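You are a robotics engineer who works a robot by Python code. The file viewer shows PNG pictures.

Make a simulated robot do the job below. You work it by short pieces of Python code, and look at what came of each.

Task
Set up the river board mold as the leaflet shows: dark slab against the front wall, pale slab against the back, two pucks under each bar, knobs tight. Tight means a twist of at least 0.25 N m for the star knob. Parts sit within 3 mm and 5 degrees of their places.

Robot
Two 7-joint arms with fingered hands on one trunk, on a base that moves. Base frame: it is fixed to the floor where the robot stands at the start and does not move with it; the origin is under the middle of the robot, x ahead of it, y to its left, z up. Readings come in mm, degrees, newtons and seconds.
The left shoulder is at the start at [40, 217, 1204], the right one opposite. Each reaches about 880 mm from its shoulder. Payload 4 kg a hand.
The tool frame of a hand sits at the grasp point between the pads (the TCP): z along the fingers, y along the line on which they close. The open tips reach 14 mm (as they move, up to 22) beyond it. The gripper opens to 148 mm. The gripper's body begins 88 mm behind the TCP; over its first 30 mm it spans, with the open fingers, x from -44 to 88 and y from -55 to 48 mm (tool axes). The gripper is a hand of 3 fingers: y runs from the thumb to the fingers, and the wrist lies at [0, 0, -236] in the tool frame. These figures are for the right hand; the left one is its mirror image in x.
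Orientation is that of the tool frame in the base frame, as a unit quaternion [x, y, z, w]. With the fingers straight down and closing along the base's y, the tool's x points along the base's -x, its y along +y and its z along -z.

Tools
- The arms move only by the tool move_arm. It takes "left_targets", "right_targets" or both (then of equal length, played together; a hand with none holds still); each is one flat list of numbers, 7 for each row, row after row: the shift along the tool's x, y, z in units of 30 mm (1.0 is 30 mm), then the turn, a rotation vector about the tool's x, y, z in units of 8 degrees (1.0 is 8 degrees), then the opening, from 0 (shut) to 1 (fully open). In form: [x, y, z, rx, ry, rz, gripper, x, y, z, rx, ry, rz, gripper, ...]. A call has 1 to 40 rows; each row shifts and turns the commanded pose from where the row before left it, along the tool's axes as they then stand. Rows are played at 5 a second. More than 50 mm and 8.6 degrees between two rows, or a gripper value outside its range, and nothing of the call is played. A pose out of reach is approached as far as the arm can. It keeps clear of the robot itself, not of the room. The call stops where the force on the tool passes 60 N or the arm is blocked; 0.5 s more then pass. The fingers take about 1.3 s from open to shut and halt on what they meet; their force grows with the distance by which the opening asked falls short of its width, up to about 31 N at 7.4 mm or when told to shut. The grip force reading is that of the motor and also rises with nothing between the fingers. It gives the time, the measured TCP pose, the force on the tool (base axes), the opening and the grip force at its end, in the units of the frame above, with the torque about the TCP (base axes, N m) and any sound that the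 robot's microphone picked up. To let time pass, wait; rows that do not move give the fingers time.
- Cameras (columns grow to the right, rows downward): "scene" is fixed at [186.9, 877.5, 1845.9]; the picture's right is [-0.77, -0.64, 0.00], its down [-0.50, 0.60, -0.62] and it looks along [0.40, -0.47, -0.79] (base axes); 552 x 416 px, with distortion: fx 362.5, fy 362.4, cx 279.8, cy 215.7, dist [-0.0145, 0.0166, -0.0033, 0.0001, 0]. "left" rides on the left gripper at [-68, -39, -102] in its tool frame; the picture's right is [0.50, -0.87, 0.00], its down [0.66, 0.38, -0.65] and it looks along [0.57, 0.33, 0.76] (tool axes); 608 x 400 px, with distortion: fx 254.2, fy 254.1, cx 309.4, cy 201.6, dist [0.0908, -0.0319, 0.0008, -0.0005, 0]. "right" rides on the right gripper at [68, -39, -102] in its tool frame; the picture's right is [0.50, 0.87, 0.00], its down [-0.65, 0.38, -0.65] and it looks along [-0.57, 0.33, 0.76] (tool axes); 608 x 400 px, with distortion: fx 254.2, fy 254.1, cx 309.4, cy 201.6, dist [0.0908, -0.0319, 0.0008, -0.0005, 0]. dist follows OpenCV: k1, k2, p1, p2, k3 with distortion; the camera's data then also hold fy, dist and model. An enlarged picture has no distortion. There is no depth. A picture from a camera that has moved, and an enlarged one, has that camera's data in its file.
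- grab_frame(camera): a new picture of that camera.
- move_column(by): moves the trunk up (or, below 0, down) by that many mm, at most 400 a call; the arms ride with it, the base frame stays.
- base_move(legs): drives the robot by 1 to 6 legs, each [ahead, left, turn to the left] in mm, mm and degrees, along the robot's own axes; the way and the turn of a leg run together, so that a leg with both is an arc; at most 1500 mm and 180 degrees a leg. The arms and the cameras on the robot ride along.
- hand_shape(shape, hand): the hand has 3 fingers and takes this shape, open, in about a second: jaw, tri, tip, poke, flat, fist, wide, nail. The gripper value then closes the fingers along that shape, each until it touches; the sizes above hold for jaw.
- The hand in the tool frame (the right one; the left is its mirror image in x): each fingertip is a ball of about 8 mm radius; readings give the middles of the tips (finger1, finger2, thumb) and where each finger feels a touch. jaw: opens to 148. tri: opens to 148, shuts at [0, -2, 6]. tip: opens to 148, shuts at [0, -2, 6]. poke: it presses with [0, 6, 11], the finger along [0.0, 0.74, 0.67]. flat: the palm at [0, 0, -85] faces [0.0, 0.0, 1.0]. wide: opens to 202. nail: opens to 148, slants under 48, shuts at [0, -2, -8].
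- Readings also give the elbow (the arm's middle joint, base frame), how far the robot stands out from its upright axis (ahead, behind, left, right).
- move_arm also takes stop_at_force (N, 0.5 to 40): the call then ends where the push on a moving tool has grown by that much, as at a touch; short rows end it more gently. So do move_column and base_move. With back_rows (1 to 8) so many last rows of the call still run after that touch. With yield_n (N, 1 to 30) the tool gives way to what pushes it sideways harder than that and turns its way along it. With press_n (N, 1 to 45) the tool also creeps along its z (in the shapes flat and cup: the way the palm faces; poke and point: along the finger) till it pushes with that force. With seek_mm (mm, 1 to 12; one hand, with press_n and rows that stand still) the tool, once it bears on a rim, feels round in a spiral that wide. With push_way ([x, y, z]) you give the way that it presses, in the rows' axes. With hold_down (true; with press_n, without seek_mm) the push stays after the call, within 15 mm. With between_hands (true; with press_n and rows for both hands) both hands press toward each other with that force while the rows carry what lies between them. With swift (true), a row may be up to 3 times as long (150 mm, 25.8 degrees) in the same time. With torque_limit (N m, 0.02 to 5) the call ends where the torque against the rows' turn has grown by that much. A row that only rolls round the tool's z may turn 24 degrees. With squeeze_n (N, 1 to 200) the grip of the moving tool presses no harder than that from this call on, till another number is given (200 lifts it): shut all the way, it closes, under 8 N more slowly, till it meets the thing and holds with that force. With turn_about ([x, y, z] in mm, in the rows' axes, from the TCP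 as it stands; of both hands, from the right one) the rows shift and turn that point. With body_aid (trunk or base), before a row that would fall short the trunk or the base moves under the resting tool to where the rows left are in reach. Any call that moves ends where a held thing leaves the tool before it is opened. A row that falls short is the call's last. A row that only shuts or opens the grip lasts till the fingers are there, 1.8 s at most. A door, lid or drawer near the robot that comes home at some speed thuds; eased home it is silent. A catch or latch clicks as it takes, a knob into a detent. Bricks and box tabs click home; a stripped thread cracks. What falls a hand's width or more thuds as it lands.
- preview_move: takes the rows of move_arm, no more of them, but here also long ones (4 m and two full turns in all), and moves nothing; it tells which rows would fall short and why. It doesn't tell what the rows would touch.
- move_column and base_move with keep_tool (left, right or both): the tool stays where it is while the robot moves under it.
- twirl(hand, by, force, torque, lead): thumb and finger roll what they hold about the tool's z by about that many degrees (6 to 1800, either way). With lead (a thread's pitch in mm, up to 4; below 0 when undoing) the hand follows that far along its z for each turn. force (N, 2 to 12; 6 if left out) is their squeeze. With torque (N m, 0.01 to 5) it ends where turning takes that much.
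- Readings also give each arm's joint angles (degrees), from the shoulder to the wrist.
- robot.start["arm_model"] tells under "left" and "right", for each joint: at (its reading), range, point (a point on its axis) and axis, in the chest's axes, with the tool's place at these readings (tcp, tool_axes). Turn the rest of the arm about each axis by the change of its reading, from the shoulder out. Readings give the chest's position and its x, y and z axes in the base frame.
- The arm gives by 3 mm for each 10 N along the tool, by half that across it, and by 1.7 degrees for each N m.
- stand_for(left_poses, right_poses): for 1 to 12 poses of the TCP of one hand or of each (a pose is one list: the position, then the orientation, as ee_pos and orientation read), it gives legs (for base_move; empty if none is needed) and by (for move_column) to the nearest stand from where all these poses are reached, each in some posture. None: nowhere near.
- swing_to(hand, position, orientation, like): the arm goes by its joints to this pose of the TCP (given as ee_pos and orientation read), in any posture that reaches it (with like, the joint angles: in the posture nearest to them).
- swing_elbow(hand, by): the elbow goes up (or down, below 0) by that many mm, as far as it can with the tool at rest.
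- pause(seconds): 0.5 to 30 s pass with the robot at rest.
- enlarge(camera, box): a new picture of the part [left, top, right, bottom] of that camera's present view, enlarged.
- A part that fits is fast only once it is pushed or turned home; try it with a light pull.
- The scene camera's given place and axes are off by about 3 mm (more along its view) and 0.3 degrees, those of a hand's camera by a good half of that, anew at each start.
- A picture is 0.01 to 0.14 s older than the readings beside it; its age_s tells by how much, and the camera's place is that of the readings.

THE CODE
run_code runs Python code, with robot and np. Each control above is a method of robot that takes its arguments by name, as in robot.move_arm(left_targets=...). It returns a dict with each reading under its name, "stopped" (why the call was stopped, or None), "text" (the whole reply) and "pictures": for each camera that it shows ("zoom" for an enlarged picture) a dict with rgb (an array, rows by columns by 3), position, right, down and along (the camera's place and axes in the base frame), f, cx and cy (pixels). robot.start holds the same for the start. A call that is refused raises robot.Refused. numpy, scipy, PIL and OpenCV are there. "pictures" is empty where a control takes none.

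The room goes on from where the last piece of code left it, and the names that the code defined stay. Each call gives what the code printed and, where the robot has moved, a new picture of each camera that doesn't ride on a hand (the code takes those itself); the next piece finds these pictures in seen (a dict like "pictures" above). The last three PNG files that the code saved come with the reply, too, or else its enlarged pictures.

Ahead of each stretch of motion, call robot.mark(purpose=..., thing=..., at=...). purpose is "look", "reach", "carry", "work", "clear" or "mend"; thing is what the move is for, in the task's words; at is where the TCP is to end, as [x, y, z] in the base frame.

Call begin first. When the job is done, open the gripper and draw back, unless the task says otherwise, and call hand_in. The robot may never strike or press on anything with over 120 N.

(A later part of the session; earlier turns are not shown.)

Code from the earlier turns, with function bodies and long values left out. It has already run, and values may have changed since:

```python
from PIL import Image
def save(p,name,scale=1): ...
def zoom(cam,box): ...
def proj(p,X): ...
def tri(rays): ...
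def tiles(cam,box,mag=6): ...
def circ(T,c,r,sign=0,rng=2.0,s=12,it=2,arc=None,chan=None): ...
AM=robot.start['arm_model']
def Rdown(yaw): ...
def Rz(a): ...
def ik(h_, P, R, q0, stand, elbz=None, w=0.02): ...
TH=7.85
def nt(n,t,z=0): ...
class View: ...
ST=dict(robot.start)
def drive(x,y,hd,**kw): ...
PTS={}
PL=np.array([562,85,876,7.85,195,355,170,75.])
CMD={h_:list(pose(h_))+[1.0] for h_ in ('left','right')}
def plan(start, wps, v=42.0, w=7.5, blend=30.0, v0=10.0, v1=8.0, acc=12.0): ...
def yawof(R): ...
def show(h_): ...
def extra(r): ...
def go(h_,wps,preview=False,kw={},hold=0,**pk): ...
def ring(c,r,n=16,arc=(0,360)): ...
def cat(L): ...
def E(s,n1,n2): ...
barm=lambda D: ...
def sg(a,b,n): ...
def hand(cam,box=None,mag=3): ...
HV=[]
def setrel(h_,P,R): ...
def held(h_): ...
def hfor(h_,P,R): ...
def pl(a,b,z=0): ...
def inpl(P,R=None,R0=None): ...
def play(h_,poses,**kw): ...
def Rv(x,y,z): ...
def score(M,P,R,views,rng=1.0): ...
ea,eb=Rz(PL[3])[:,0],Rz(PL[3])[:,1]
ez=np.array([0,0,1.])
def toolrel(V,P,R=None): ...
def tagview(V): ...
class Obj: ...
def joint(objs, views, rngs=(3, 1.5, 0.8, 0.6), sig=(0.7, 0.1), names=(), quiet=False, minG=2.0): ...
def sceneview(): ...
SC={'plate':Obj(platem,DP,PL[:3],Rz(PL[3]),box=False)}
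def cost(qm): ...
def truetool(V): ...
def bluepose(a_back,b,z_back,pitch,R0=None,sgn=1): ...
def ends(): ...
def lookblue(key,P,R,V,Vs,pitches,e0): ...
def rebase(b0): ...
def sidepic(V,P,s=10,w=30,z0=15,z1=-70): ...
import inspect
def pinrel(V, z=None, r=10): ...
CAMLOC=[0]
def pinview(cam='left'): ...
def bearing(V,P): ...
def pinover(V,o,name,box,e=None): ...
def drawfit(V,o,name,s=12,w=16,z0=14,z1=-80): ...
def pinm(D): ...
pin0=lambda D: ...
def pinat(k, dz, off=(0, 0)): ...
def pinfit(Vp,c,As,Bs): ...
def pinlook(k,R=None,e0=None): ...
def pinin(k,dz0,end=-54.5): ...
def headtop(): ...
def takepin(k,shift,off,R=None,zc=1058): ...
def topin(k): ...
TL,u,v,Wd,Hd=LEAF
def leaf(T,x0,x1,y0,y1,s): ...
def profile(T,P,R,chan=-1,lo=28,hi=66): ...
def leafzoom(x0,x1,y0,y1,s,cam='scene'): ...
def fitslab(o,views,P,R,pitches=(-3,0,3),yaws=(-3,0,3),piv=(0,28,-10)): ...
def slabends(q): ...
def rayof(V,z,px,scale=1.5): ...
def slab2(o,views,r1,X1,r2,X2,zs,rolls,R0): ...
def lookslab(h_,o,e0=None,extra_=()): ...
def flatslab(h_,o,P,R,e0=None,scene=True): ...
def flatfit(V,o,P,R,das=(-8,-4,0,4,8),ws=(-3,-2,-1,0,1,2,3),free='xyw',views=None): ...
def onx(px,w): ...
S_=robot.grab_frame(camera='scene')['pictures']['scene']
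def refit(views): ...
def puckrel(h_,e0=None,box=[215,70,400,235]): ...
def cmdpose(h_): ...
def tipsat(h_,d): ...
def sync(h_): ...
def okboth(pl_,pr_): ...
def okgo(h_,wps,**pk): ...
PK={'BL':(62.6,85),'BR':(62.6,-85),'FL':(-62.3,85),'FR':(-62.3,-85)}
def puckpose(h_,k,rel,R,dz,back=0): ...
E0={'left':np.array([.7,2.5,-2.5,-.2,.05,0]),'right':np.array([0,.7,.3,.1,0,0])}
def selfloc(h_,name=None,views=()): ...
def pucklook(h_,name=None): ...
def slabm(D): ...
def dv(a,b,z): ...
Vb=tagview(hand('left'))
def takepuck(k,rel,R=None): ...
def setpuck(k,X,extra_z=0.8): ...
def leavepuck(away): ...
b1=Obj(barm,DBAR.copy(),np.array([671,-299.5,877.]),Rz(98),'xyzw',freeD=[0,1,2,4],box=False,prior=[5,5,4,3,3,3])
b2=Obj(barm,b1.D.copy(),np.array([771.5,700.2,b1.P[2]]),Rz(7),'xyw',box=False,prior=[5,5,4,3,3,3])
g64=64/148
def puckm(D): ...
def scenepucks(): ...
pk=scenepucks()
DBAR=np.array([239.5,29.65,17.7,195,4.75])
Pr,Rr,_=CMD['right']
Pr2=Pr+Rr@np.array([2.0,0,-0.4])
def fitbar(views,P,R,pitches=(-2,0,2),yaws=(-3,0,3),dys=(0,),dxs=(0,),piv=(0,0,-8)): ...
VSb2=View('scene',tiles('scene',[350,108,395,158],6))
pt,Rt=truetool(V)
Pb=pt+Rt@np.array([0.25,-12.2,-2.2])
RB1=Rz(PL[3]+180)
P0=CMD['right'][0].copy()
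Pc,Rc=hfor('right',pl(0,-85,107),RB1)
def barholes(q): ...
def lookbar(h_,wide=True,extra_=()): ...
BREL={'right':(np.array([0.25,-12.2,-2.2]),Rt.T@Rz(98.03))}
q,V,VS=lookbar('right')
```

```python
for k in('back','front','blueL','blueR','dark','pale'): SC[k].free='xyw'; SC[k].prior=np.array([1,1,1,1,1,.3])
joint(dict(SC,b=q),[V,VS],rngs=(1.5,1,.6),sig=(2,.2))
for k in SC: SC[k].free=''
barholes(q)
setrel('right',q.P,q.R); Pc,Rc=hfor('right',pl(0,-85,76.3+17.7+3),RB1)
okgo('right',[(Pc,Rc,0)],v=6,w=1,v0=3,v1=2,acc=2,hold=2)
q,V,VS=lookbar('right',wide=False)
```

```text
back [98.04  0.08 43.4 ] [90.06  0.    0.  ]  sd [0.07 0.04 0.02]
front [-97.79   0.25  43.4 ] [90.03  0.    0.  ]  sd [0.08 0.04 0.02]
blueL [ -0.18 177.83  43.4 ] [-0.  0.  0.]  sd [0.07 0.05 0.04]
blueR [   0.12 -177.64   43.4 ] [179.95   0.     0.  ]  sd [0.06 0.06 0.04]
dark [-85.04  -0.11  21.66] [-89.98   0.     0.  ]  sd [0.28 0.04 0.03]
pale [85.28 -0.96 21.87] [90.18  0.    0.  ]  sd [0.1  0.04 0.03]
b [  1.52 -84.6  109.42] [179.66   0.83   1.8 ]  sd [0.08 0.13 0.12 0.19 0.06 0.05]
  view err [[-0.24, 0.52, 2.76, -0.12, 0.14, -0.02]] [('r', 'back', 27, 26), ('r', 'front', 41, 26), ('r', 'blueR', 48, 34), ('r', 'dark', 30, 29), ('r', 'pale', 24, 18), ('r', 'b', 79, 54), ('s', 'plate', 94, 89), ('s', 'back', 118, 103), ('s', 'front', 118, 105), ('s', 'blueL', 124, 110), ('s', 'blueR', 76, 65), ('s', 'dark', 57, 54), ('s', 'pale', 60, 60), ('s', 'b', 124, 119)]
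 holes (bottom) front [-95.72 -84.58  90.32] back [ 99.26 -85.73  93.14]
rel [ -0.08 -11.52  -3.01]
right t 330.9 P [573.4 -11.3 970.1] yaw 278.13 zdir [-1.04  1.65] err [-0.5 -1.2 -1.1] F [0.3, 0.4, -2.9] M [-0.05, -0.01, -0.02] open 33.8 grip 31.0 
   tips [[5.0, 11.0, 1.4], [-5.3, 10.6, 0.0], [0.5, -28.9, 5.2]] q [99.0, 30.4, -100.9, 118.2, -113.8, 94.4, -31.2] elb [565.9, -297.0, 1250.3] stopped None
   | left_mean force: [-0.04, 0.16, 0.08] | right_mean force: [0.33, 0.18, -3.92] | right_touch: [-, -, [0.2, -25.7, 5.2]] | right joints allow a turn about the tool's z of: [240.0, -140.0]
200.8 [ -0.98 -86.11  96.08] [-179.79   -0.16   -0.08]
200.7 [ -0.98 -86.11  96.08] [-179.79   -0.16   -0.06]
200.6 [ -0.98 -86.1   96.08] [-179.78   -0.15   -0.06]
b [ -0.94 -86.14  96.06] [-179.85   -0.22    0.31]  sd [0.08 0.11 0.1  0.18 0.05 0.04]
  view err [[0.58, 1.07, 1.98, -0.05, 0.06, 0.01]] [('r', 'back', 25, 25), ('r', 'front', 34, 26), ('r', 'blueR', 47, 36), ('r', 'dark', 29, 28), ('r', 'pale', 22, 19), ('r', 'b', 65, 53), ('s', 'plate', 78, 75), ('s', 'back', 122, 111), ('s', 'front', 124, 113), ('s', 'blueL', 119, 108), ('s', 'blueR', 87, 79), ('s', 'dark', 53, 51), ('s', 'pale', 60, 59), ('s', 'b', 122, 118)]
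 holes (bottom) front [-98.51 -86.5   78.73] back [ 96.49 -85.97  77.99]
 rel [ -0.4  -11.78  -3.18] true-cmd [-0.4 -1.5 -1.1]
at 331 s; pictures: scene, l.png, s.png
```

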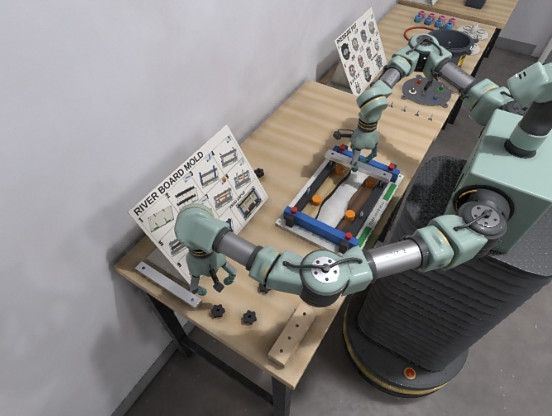

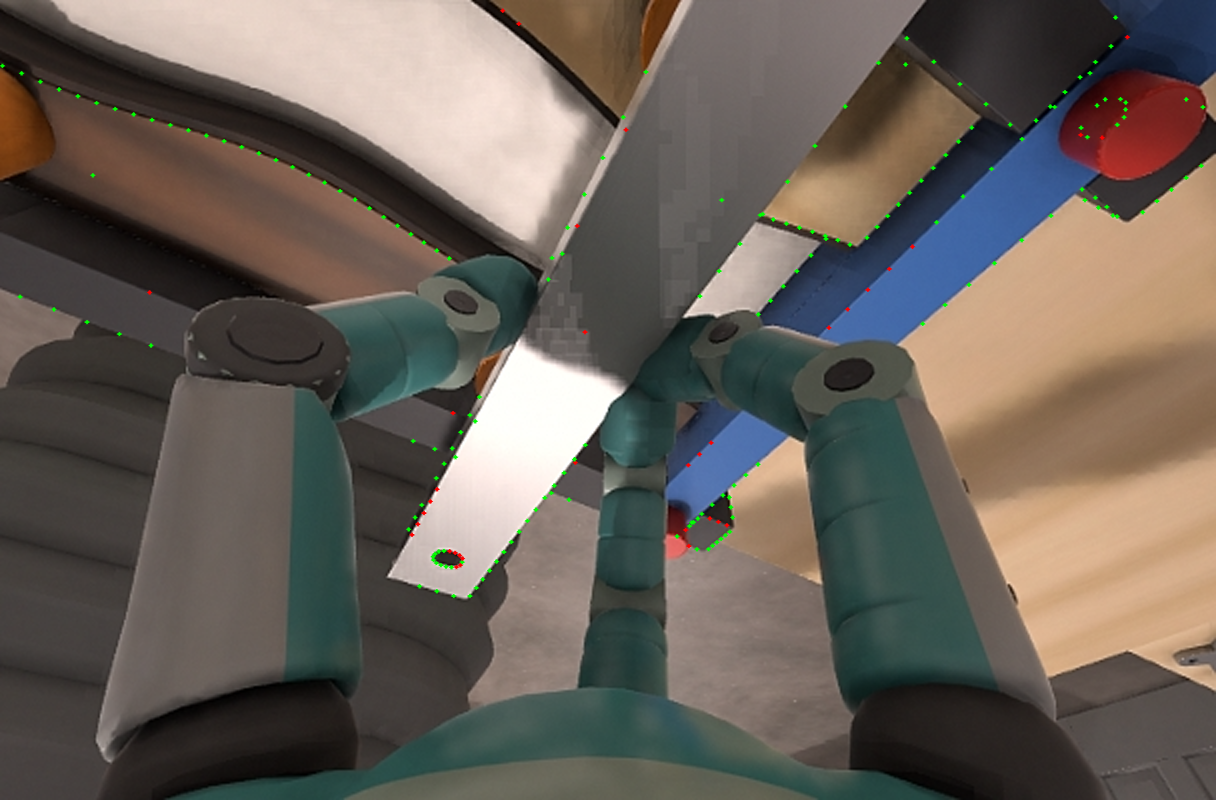

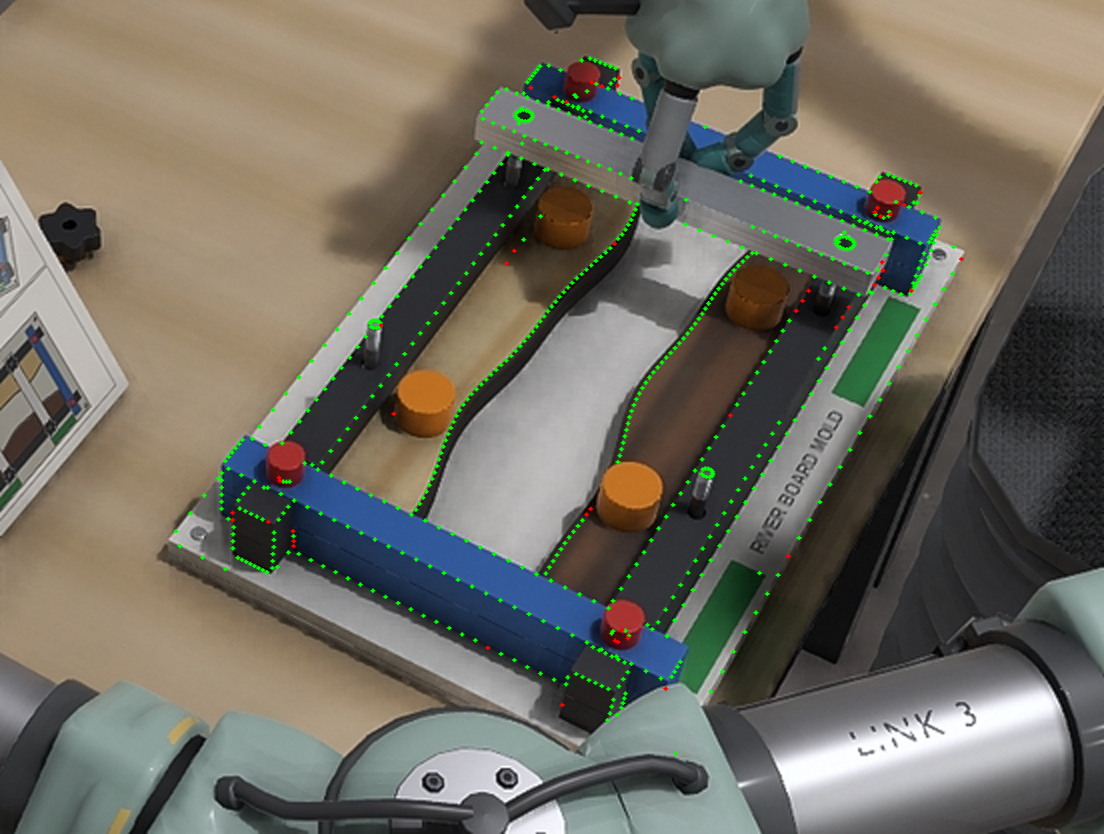

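```python
setrel('right',q.P,q.R); P1,Rc=hfor('right',pl(-0.1,-85.15,96),RB1); P2,_=hfor('right',pl(-0.1,-85.15,87),RB1)
play('right',[[P1,Rc,0]]*2+plan([P1,Rc,0],[(P2,Rc,0)],v=3,v0=1.5,v1=2,acc=1),stop_at_force=4)
q,V,VS=lookbar('right',wide=True)
```

```text
rel [ -1.01 -10.35  -2.1 ]
right t 332.5 P [573.2  -8.2 961.1] yaw 278.13 zdir [-1.04  1.76] err [-1.4  0.8 -1. ] F [0.1, 0.2, -2.7] M [-0.05, 0.01, -0.05] open 33.6 grip 30.6 
   tips [[5.0, 11.0, 1.4], [-5.3, 10.6, 0.0], [0.5, -28.9, 5.2]] q [98.0, 30.0, -101.3, 118.1, -114.8, 93.8, -30.6] elb [568.3, -291.8, 1242.6] stopped None
   | right_touch: [-, -, [0.0, -25.3, 5.1]] | right joints allow a turn about the tool's z of: [240.0, -140.0]
199.5 [ -0.98 -84.37  87.53] [-179.75    0.07   -0.28]
199.4 [ -0.99 -84.36  87.53] [-179.74    0.08   -0.26]
199.3 [ -0.98 -84.37  87.52] [-179.75    0.07   -0.28]
b [ -0.97 -84.39  87.54] [-179.86   -0.05    0.17]  sd [0.09 0.11 0.1  0.18 0.05 0.04]
  view err [[0.45, 0.6, 1.16, -0.03, 0.01, -0.02]] [('r', 'back', 24, 17), ('r', 'front', 32, 26), ('r', 'blueR', 54, 38), ('r', 'dark', 29, 27), ('r', 'pale', 21, 19), ('r', 'b', 68, 55), ('s', 'plate', 78, 75), ('s', 'back', 124, 111), ('s', 'front', 125, 114), ('s', 'blueL', 116, 106), ('s', 'blueR', 90, 80), ('s', 'dark', 51, 48), ('s', 'pale', 57, 57), ('s', 'b', 121, 120)]
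 holes (bottom) front [-98.49 -84.68  69.92] back [ 96.51 -84.2   69.76]
 rel [ -0.38 -11.73  -3.17] true-cmd [-1.4 -0.8 -0.6]
at 333 s; pictures: scene, l.png, s.png
```

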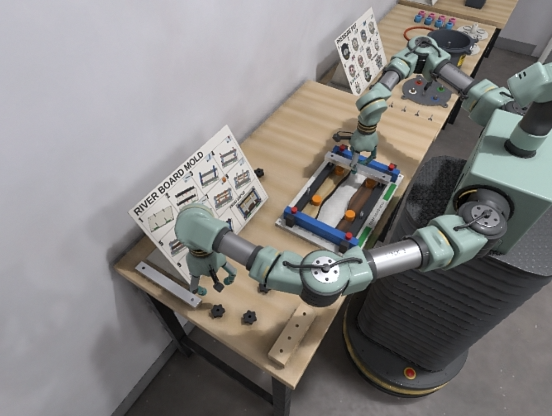

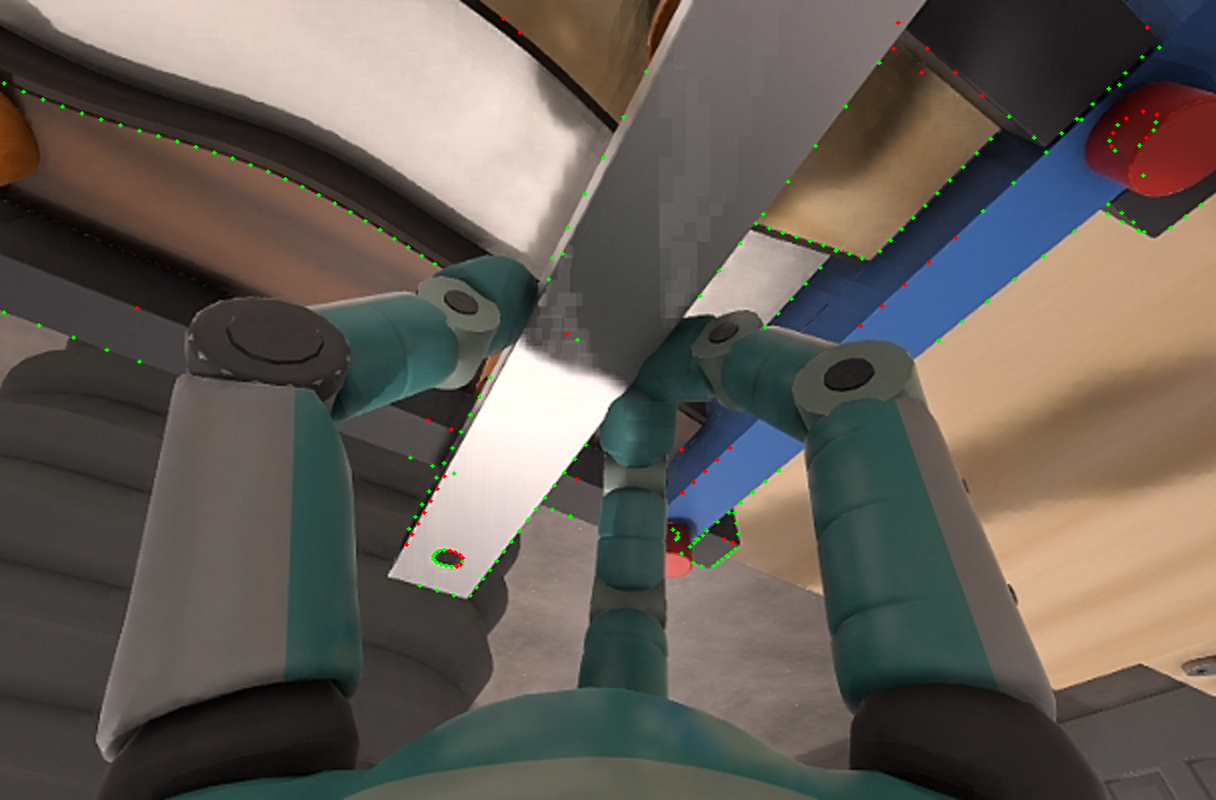

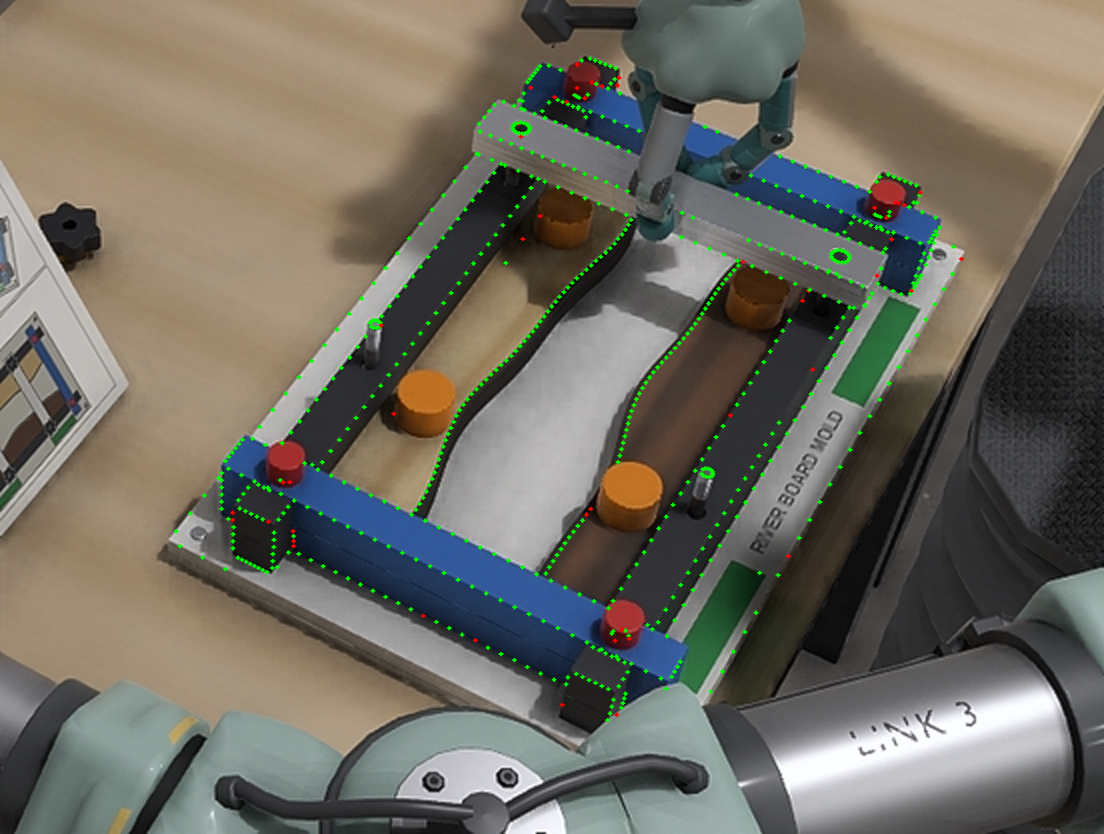

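```python
setrel('right',q.P,RB1); P1,Rc=hfor('right',pl(-0.1,-84.85,84),RB1); P2,_=hfor('right',pl(-0.1,-84.85,62.3),RB1)
Rc=Rz(-0.1)@Rc
go('right',[(P1,Rc,0),(P2,Rc,0)],v=4,v0=2,v1=1.5,acc=1,blend=1,w=1,kw=dict(stop_at_force=4))
q,V,VS=lookbar('right',wide=True)
```

```text
rel [ -1.89 -11.13  -2.6 ]
right t 334.7 P [574.7  -8.7 936. ] yaw 278.13 zdir [-1.04  1.76] err [-0.8  0.7 -0.9] F [0.8, 0.4, -3.3] M [-0.04, -0.01, -0.01] open 33.6 grip 30.9 
   tips [[5.0, 11.0, 1.4], [-5.3, 10.6, 0.0], [0.5, -28.9, 5.2]] q [95.3, 29.9, -102.8, 117.6, -117.3, 91.8, -29.7] elb [569.3, -293.1, 1229.5] stopped None
   | right_touch: [-, -, [0.7, -25.3, 5.6]] | right joints allow a turn about the tool's z of: [240.0, -150.0]
185.7 [  0.42 -85.2   62.61] [-179.8    -0.16   -0.69]
185.6 [  0.42 -85.18  62.62] [-179.8    -0.16   -0.67]
185.6 [  0.41 -85.16  62.65] [-179.79   -0.15   -0.59]
b [  0.43 -85.1   62.72] [-179.83   -0.18   -0.06]  sd [0.1  0.1  0.1  0.2  0.06 0.05]
  view err [[0.75, 1.14, 1.67, -0.01, 0.21, -0.13]] [('r', 'plate', 6, 2), ('r', 'back', 19, 15), ('r', 'front', 34, 22), ('r', 'blueR', 50, 39), ('r', 'dark', 23, 23), ('r', 'pale', 27, 19), ('r', 'b', 79, 51), ('s', 'plate', 102, 97), ('s', 'back', 111, 103), ('s', 'front', 122, 115), ('s', 'blueL', 122, 110), ('s', 'blueR', 92, 82), ('s', 'dark', 59, 52), ('s', 'pale', 59, 55), ('s', 'b', 109, 102)]
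 holes (bottom) front [-97.13 -85.36  45.34] back [ 97.87 -84.79  44.71]
 rel [ -0.17 -11.6   -2.98] true-cmd [-1.1 -0.9  0.1]
at 335 s; pictures: scene, l.png, s.png
```

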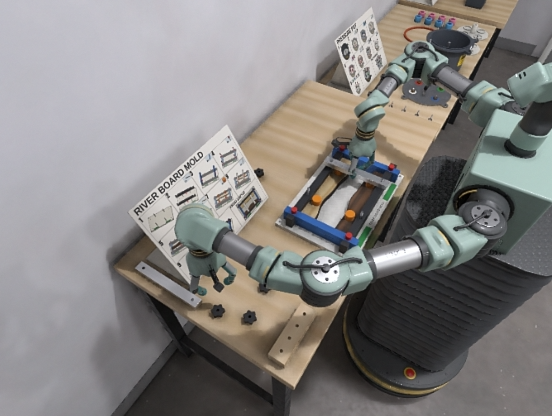

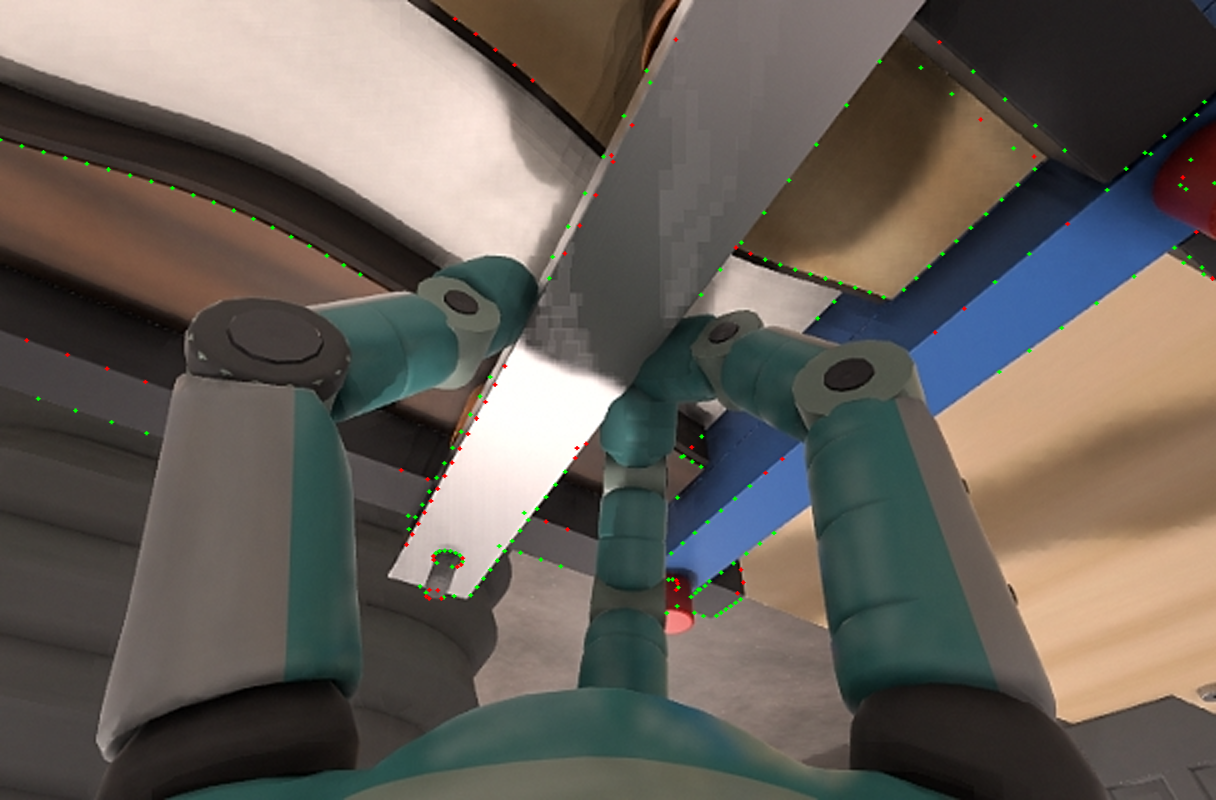

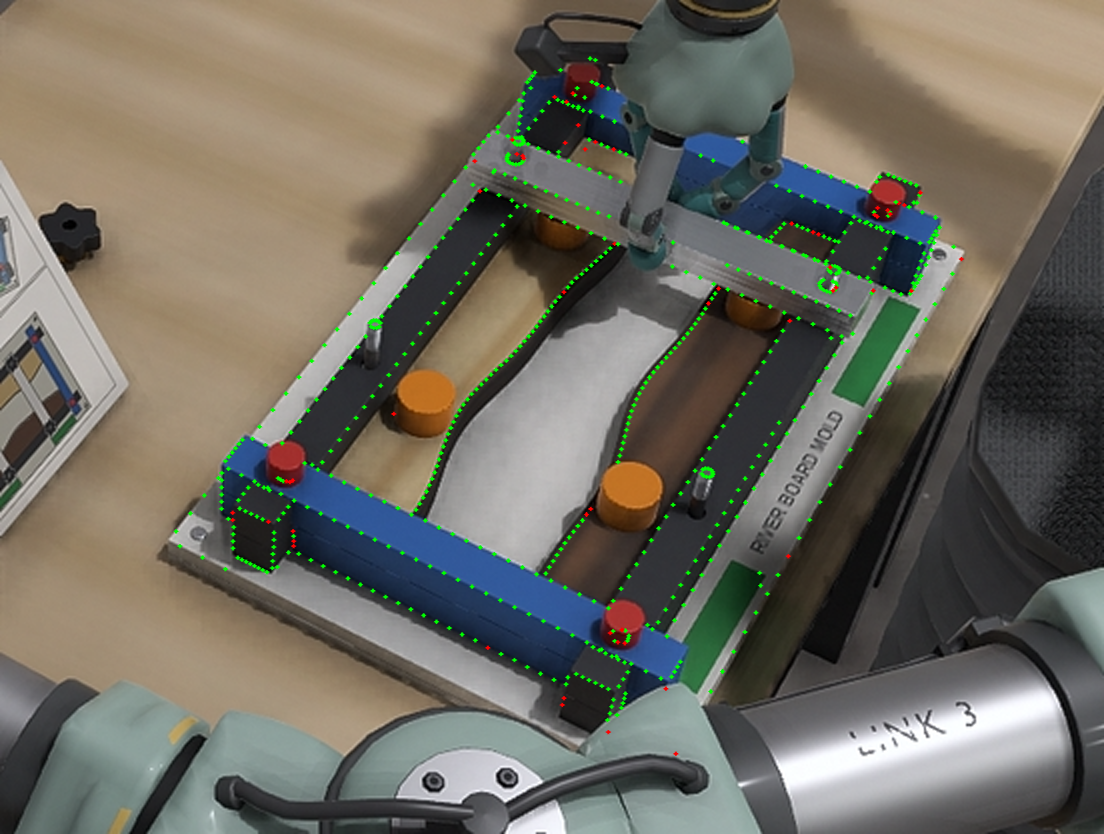

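```python
zl=zoom('left',[345,150,425,290]); save(zl,'a.png',1.6)
zs=zoom('scene',[135,240,205,300]); save(zs,'b.png',1.6)
zt=zoom('scene',[115,195,165,240]); save(zt,'c.png',1.2)
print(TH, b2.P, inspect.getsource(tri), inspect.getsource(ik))
```

```text
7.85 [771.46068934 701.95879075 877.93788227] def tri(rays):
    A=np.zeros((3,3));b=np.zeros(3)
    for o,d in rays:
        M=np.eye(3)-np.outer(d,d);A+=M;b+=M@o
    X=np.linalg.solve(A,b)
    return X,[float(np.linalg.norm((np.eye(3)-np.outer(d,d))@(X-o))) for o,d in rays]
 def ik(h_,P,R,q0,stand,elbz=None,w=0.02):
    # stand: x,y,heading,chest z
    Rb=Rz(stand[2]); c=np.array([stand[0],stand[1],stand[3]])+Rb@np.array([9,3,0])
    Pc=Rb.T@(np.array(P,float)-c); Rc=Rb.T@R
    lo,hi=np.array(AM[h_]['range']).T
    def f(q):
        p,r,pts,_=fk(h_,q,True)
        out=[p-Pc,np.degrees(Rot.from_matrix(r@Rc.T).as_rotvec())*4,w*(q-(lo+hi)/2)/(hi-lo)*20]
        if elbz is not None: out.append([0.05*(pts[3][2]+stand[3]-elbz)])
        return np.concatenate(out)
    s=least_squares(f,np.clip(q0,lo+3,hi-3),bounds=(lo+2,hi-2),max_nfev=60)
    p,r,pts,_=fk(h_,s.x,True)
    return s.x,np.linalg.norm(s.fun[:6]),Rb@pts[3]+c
at 335 s; pictures: a.png, b.png, c.png
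```

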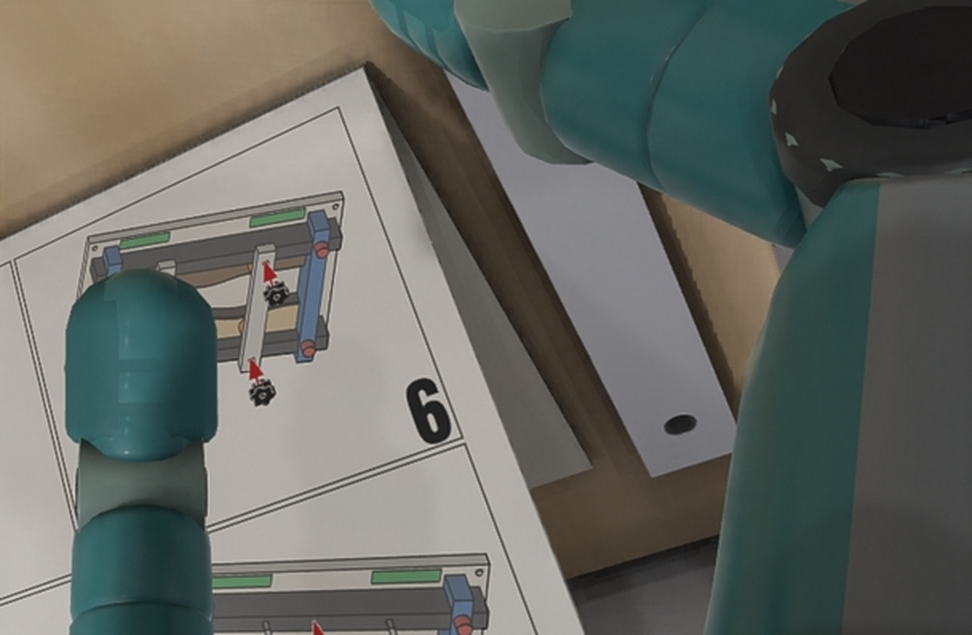

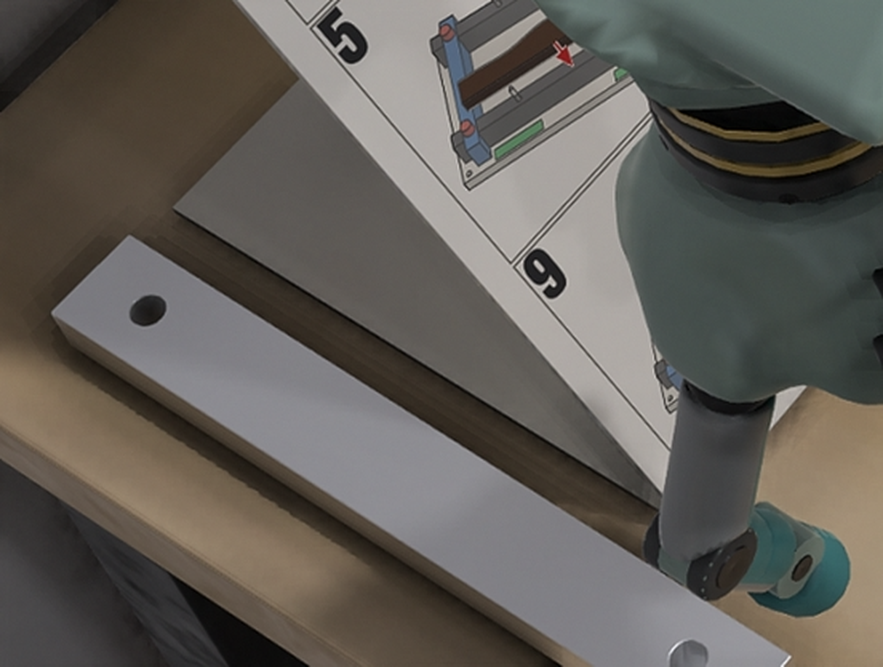

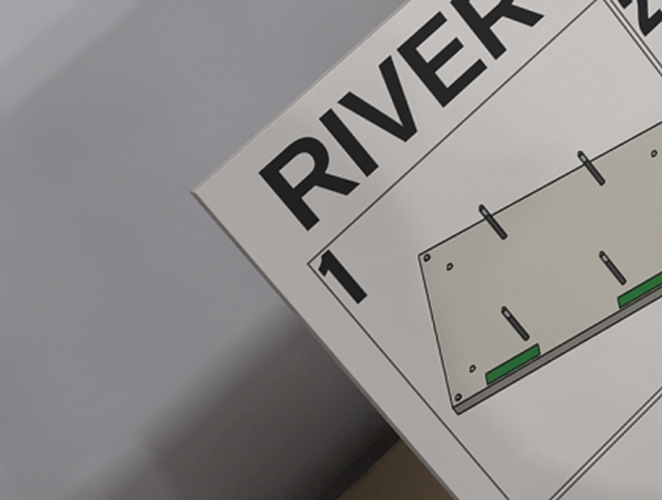

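```python
Vb2=View('left',[zl]); Vb2.err=Vb.err.copy(); Vs_=View('scene',[zs])
def R_(V,z,px,s): return rayof(V,z,px,s)
def inbar(X): return (b2.R.T@(np.array(X)-b2.P)).round(1)
foot=tri([R_(Vb2,zl,(593,468),1.6),R_(Vs_,zs,(174,209),1.6)]); print('foot',foot,inbar(foot[0]))
c9=tri([R_(Vb2,zl,(465,440),1.6),R_(Vs_,zs,(512,263),1.6)]); print('panel corner',c9,inbar(c9[0]))
bc=tri([R_(Vb2,zl,(651,477),1.6),R_(Vs_,zs,(129,236),1.6)]); print('bar corner',bc,inbar(bc[0]))
o_,d=R_(Vb2,zl,(362,67),1.6); BLc=o_+d*(862.5-o_[2])/d[2]; print('bottom-left',BLc,inbar(BLc))
# edge line: planes from both cameras
def plane(V,z,p1,p2,s): a=R_(V,z,p1,s); b=R_(V,z,p2,s); n=np.cross(a[1],b[1]); return n/np.linalg.norm(n),a[0]
n1,o1=plane(Vb2,zl,(362,67),(583,634),1.6); n2,o2=plane(Vs_,zs,(236,0),(660,503),1.6)
dd=np.cross(n1,n2); dd/=np.linalg.norm(dd); dd*=np.sign(dd[2])
for z in (862,910,960,1010,1060,1110):
    X=np.linalg.solve(np.array([n1,n2,ez]),[n1@o1,n2@o2,z]); print(z,X.round(1),inbar(X))
print(dd,TL,inbar(TL))
```

```text
foot (array([899.96567627, 687.4547523 , 863.10813659]), [0.14592706625704335, 0.1459270662572811]) [125.3 -32.  -14.8]
panel corner (array([758.24109316, 657.84405136, 947.42094169]), [0.49833296913139863, 0.4983329691313823]) [-19.2 -41.9  69.5]
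bar corner (array([892.65877244, 703.51899675, 876.68767772]), [0.2491724080182575, 0.2491724080180564]) [120.3 -15.1  -1.3]
bottom-left [712.06857357 660.1072182  862.5       ] [-64.6 -33.3 -15.4]
862 [720.3 660.2 862. ] [-56.4 -34.3 -15.9]
910 [745.  664.1 910. ] [-31.4 -33.9  32.1]
960 [770.8 668.  960. ] [ -5.3 -33.5  82.1]
1010 [ 796.6  672.  1010. ] [ 20.8 -33.1 132.1]
1060 [ 822.4  676.  1060. ] [ 46.8 -32.7 182.1]
1110 [ 848.1  680.  1110. ] [ 72.9 -32.3 232.1]
[0.45703348 0.07053619 0.88664821] [ 864.42487186  679.38259359 1114.42715495] [ 89.  -35.1 236.5]
at 335 s; pictures: none, as the robot has not moved
```

```python
Pr,Rr,_=CMD['right']
robot.mark(purpose='clear',thing='bar',at=[525,-280,1030])
play('right',[[Pr,Rr,g64]]*2)
okgo('right',[(Pr+ez*80,None,None),([535,-280,1030],Rdown(262),None)],v=40,v0=6,v1=8,acc=10,blend=35)
VS=sceneview(); q.free='xyzw'; q.R=RB1.copy(); q.P=pl(0,-85,61.7)
joint(dict(SC,b=q),[VS],rngs=(2,1,.6),names=('s.png',)); barholes(q); bar1=q
def puckunder(k,guess):
    a,b=PK[k]; X=pl(guess[0],guess[1],43.8); qq=proj(S_,X)[0]; Vz=View('scene',[zoom('scene',[qq[0]-20,qq[1]-15,qq[0]+20,qq[1]+15.14])]); Vz.occ=[]
    CAMLOC[0]=bearing(Vz,X); m=lambda D:[np.concatenate([x[24:38],x[43:46],x[51:54]]) for x in puckm(D)]
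    o=Obj(m,np.array([15.93,22.]),X,np.eye(3),'xy',box=False); joint(dict(p=o),[Vz],rngs=(2,1.2,.7),quiet=True); print(k,inpl(o.P,o.R)[0][:2]); return drawfit(Vz,o,None,s=7,w=24)
Image.fromarray(np.hstack([puckunder(k,pk[k]) for k in PK])).save('p.png')
```

```text
right t 335.9 P [574.8  -9.  935.6] yaw 278.13 zdir [-1.04  1.76] err [-0.7  0.4 -1.3] F [0.5, 0.6, -0.4] M [-0.01, 0.0, 0.0] open 64.0 grip 0.1 
   tips [[35.4, 20.4, 6.4], [-34.8, 20.4, 6.3], [0.4, -39.7, 6.1]] q [95.2, 30.0, -102.8, 117.5, -117.3, 91.8, -29.8] elb [571.8, -291.7, 1229.5] stopped None
   | left_mean force: [0.22, -0.19, -0.01] | right_mean force: [-0.16, 0.38, -0.98] | right joints allow a turn about the tool's z of: [240.0, -150.0]
right t 339.7 P [ 532.4 -279.4 1030.1] yaw 261.85 zdir [0.02 0.23] err [-2.6  0.6  0.1] F [0.8, -0.7, 0.1] M [-0.01, 0.01, 0.01] open 63.3 grip 0.1 
   tips [[35.4, 20.4, 6.4], [-34.8, 20.4, 6.3], [0.4, -39.7, 6.1]] q [116.8, 76.4, -106.7, 131.9, -116.4, 113.1, -55.7] elb [379.1, -517.4, 1248.7] stopped None
   | right joints allow a turn about the tool's z of: [230.0, -120.0]
b [ -0.73 -84.17  63.57] [-179.97    0.      0.  ]  sd [0.28 0.81 0.8  0.04]
  view err [] [('s', 'plate', 96, 95), ('s', 'back', 119, 108), ('s', 'front', 120, 111), ('s', 'blueL', 116, 104), ('s', 'blueR', 128, 105), ('s', 'dark', 59, 49), ('s', 'pale', 67, 63), ('s', 'b', 125, 106)]
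 holes (bottom) front [-98.23 -84.22  45.87] back [ 96.77 -84.12  45.87]
BL [61.7  86.92]
BR [ 61.35 -84.01]
FL [-62.    86.66]
FR [-61.33 -84.71]
at 340 s; pictures: scene, s.png, p.png
```

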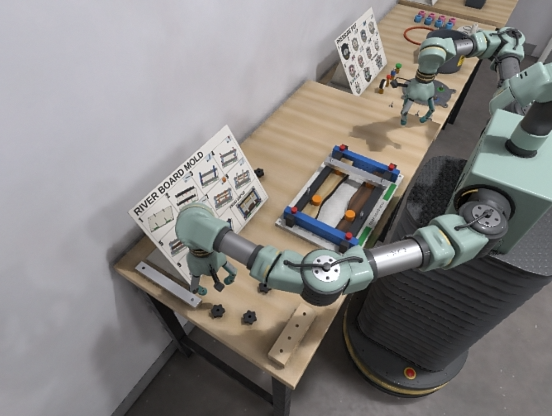

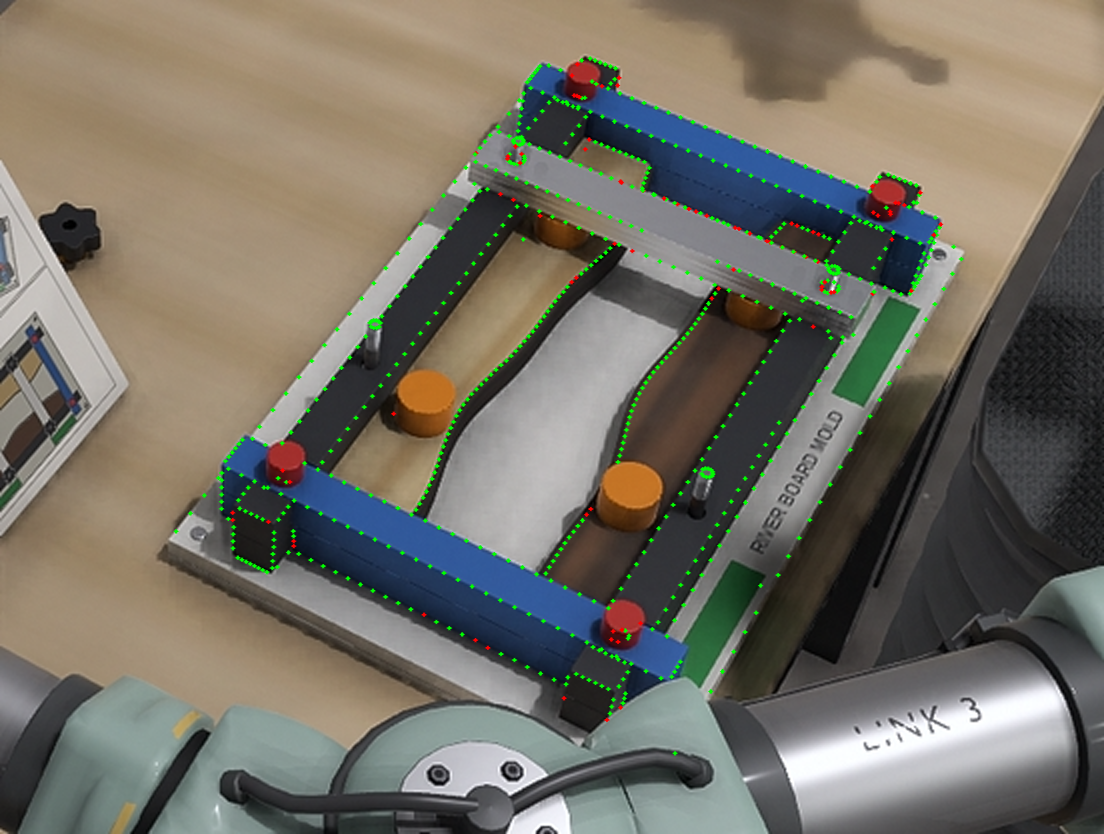

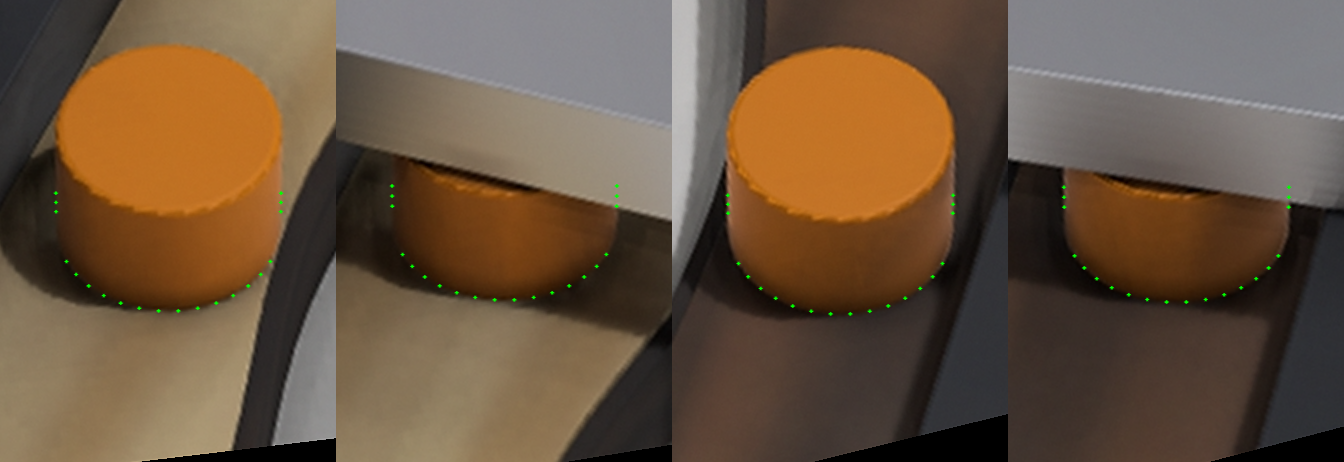

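```python
B1=nt(117,275); ST1=(B1[0],B1[1],TH-45,1205.); print(ST1)
q0=np.array(ST['left_joint angles'],float); print(np.array(AM['left']['range']).tolist())
def chk(name,P,yaw,stand,q0):
    q,e,el=ik('left',P,Rdown(yaw),q0,stand,elbz=1190); print(name,yaw,'err',round(e,1),q.round(),'elbow',el.round()); return q
q=chk('now',CMD['left'][0],277,ST1,q0)
bp=lambda x,y,z:b2.P+b2.R@np.array([x,y,z])
q=chk('mid',bp(-95,11,80),188,ST1,q); q=chk('near end',bp(-95,11,-2),98,ST1,q); q=chk('pulled',bp(-165,45,0),90,ST1,q); q=chk('centre',bp(-70,30,-2),90,ST1,q); q=chk('lift',bp(-70,30,120),90,ST1,q)
q=chk('place',pl(0,96,60),98,ST1,q)
for k in('k1','k2','k3'):
    for yw in(98,188): chk(k,PTS[k],yw,ST1,q)
for k,ab in dict(FL=(-97.5,85),BL=(97.5,85),FR=(-97.5,-85),BR=(97.5,-85)).items():
    for yw in(98,188): chk(k,pl(*ab,95),yw,ST1,q)
```

```text
(np.float64(78.34406580840309), np.float64(288.4028560063312), -37.15, 1205.0)
[[-66.0, 170.0], [-23.0, 147.0], [-147.0, 147.0], [2.0, 144.0], [-164.0, 164.0], [-164.0, 164.0], [-172.0, 172.0]]
now 277 err 0.0 [ 100.  112.  -88.  111. -134.  127.   89.] elbow [ 373.  778. 1190.]
mid 188 err 0.0 [ 100.  106.  -98.   89. -129.  111.   -8.] elbow [ 404.  764. 1190.]
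near end 98 err 0.0 [  95.  104. -112.   86. -116.   88.  -88.] elbow [ 414.  759. 1190.]
pulled 90 err 0.0 [  93.  116. -109.   99. -120.   89.  -96.] elbow [ 341.  788. 1190.]
centre 90 err 0.0 [  96.  101. -113.   77. -113.   87. -103.] elbow [ 431.  750. 1190.]
lift 90 err 0.0 [ 106.  103.  -95.   79. -139.  124. -120.] elbow [ 424.  754. 1190.]
place 98 err 0.0 [  87.   44.  -92.  117. -127.  105.   -6.] elbow [ 611.  452. 1190.]
k1 98 err 0.0 [  94.  104. -114.  133. -131.   91.  -41.] elbow [ 415.  759. 1190.]
k1 188 err 0.0 [  94.  104. -114.  133. -131.   91.   49.] elbow [ 415.  759. 1190.]
k2 98 err 0.0 [  92.  122. -111.  130. -130.   91.  -62.] elbow [ 307.  796. 1190.]
k2 188 err 0.0 [  92.  122. -111.  130. -130.   91.   28.] elbow [ 307.  796. 1190.]
k3 98 err 0.0 [  93.  115. -109.  109. -123.   90.  -76.] elbow [ 353.  785. 1190.]
k3 188 err 0.0 [  93.  115. -109.  109. -123.   90.   14.] elbow [ 353.  785. 1190.]
FL 98 err 0.0 [  86.   34.  -85.  127. -129.  115.   10.] elbow [ 608.  387. 1190.]
FL 188 err 0.0 [  86.   34.  -85.  127. -129.  115.  100.] elbow [ 608.  387. 1190.]
BL 98 err 0.0 [  86.   46.  -83.   98. -131.  115.  -31.] elbow [ 610.  460. 1190.]
BL 188 err 0.0 [  86.   46.  -83.   98. -131.  115.   59.] elbow [ 610.  460. 1190.]
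FR 98 err 0.0 [  87.   12.  -85.   89. -131.  115.   -6.] elbow [ 562.  253. 1190.]
FR 188 err 0.0 [  87.   12.  -85.   89. -131.  115.   84.] elbow [ 562.  253. 1190.]
BR 98 err 0.0 [  86.   16.  -81.   56. -136.  116.  -44.] elbow [ 575.  277. 1190.]
BR 188 err 0.0 [  86.   16.  -81.   56. -136.  116.   46.] elbow [ 575.  277. 1190.]
at 340 s; pictures: none, as the robot has not moved
```

```python
b0=list(ST['robot x, y, heading']); Lkeep=[x if np.isscalar(x) else x.copy() for x in CMD['left']]
robot.mark(purpose='reach',thing='bar',at=list(bp(-95,11,-2).round()))
r=drive(B1[0],B1[1],TH-45,keep_tool='left'); rebase(b0); CMD['left']=Lkeep
show('left'); show('right'); extra(r); print(ST['robot x, y, heading'],ST['chest position'])
sync('left'); sync('right')
V=tagview(hand('left')); V.err=E0['left'].copy(); save(V.full,'l.png',1.5)
```

```text
leg [-136.1  248.2] -46.0
left t 346.6 P [ 605.7  643.  1009.3] yaw 277.22 zdir [-0.01  0.23] err [-4.3  3.  -0.7] F [0.2, 0.0, 0.2] M [0.04, -0.02, 0.02] open 54.6 grip 0.1 
   tips [[-31.2, 17.5, 5.8], [31.1, 18.5, 7.7], [0.1, -36.0, 5.9]] q [88.1, 111.9, -80.5, 110.8, -127.5, 119.8, 92.7] elb [362.4, 782.0, 1209.2] stopped None
right t 346.6 P [ 130.9 -195.5 1030.1] yaw 216.41 zdir [0.21 0.15] err [-1.9  5.6  0.1] F [0.1, -0.2, 0.9] M [0.03, 0.0, 0.0] open 63.3 grip 0.0 
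   tips [[35.4, 20.4, 6.4], [-34.8, 20.4, 6.3], [0.4, -39.7, 6.1]] q [118.5, 76.0, -108.4, 131.4, -115.7, 112.7, -55.8] elb [-146.8, -251.0, 1249.1] stopped None
[77.3, 286.8, -36.8] [78.8, 287.5, 1200.7]
sync left dP [-4.7  2.4 -1.1] dR [ 0.22 -0.02  0.25] reading-cmd [0.4 0.6 0.4] [ 0.01  0.04 -0.02]
sync right dP [-2.1  5.5  0.5] dR [ 0.17 -0.23 -0.04] reading-cmd [ 0.2  0.  -0.4] [-0.01  0.03  0.05]
at 347 s; pictures: scene, l.png
```

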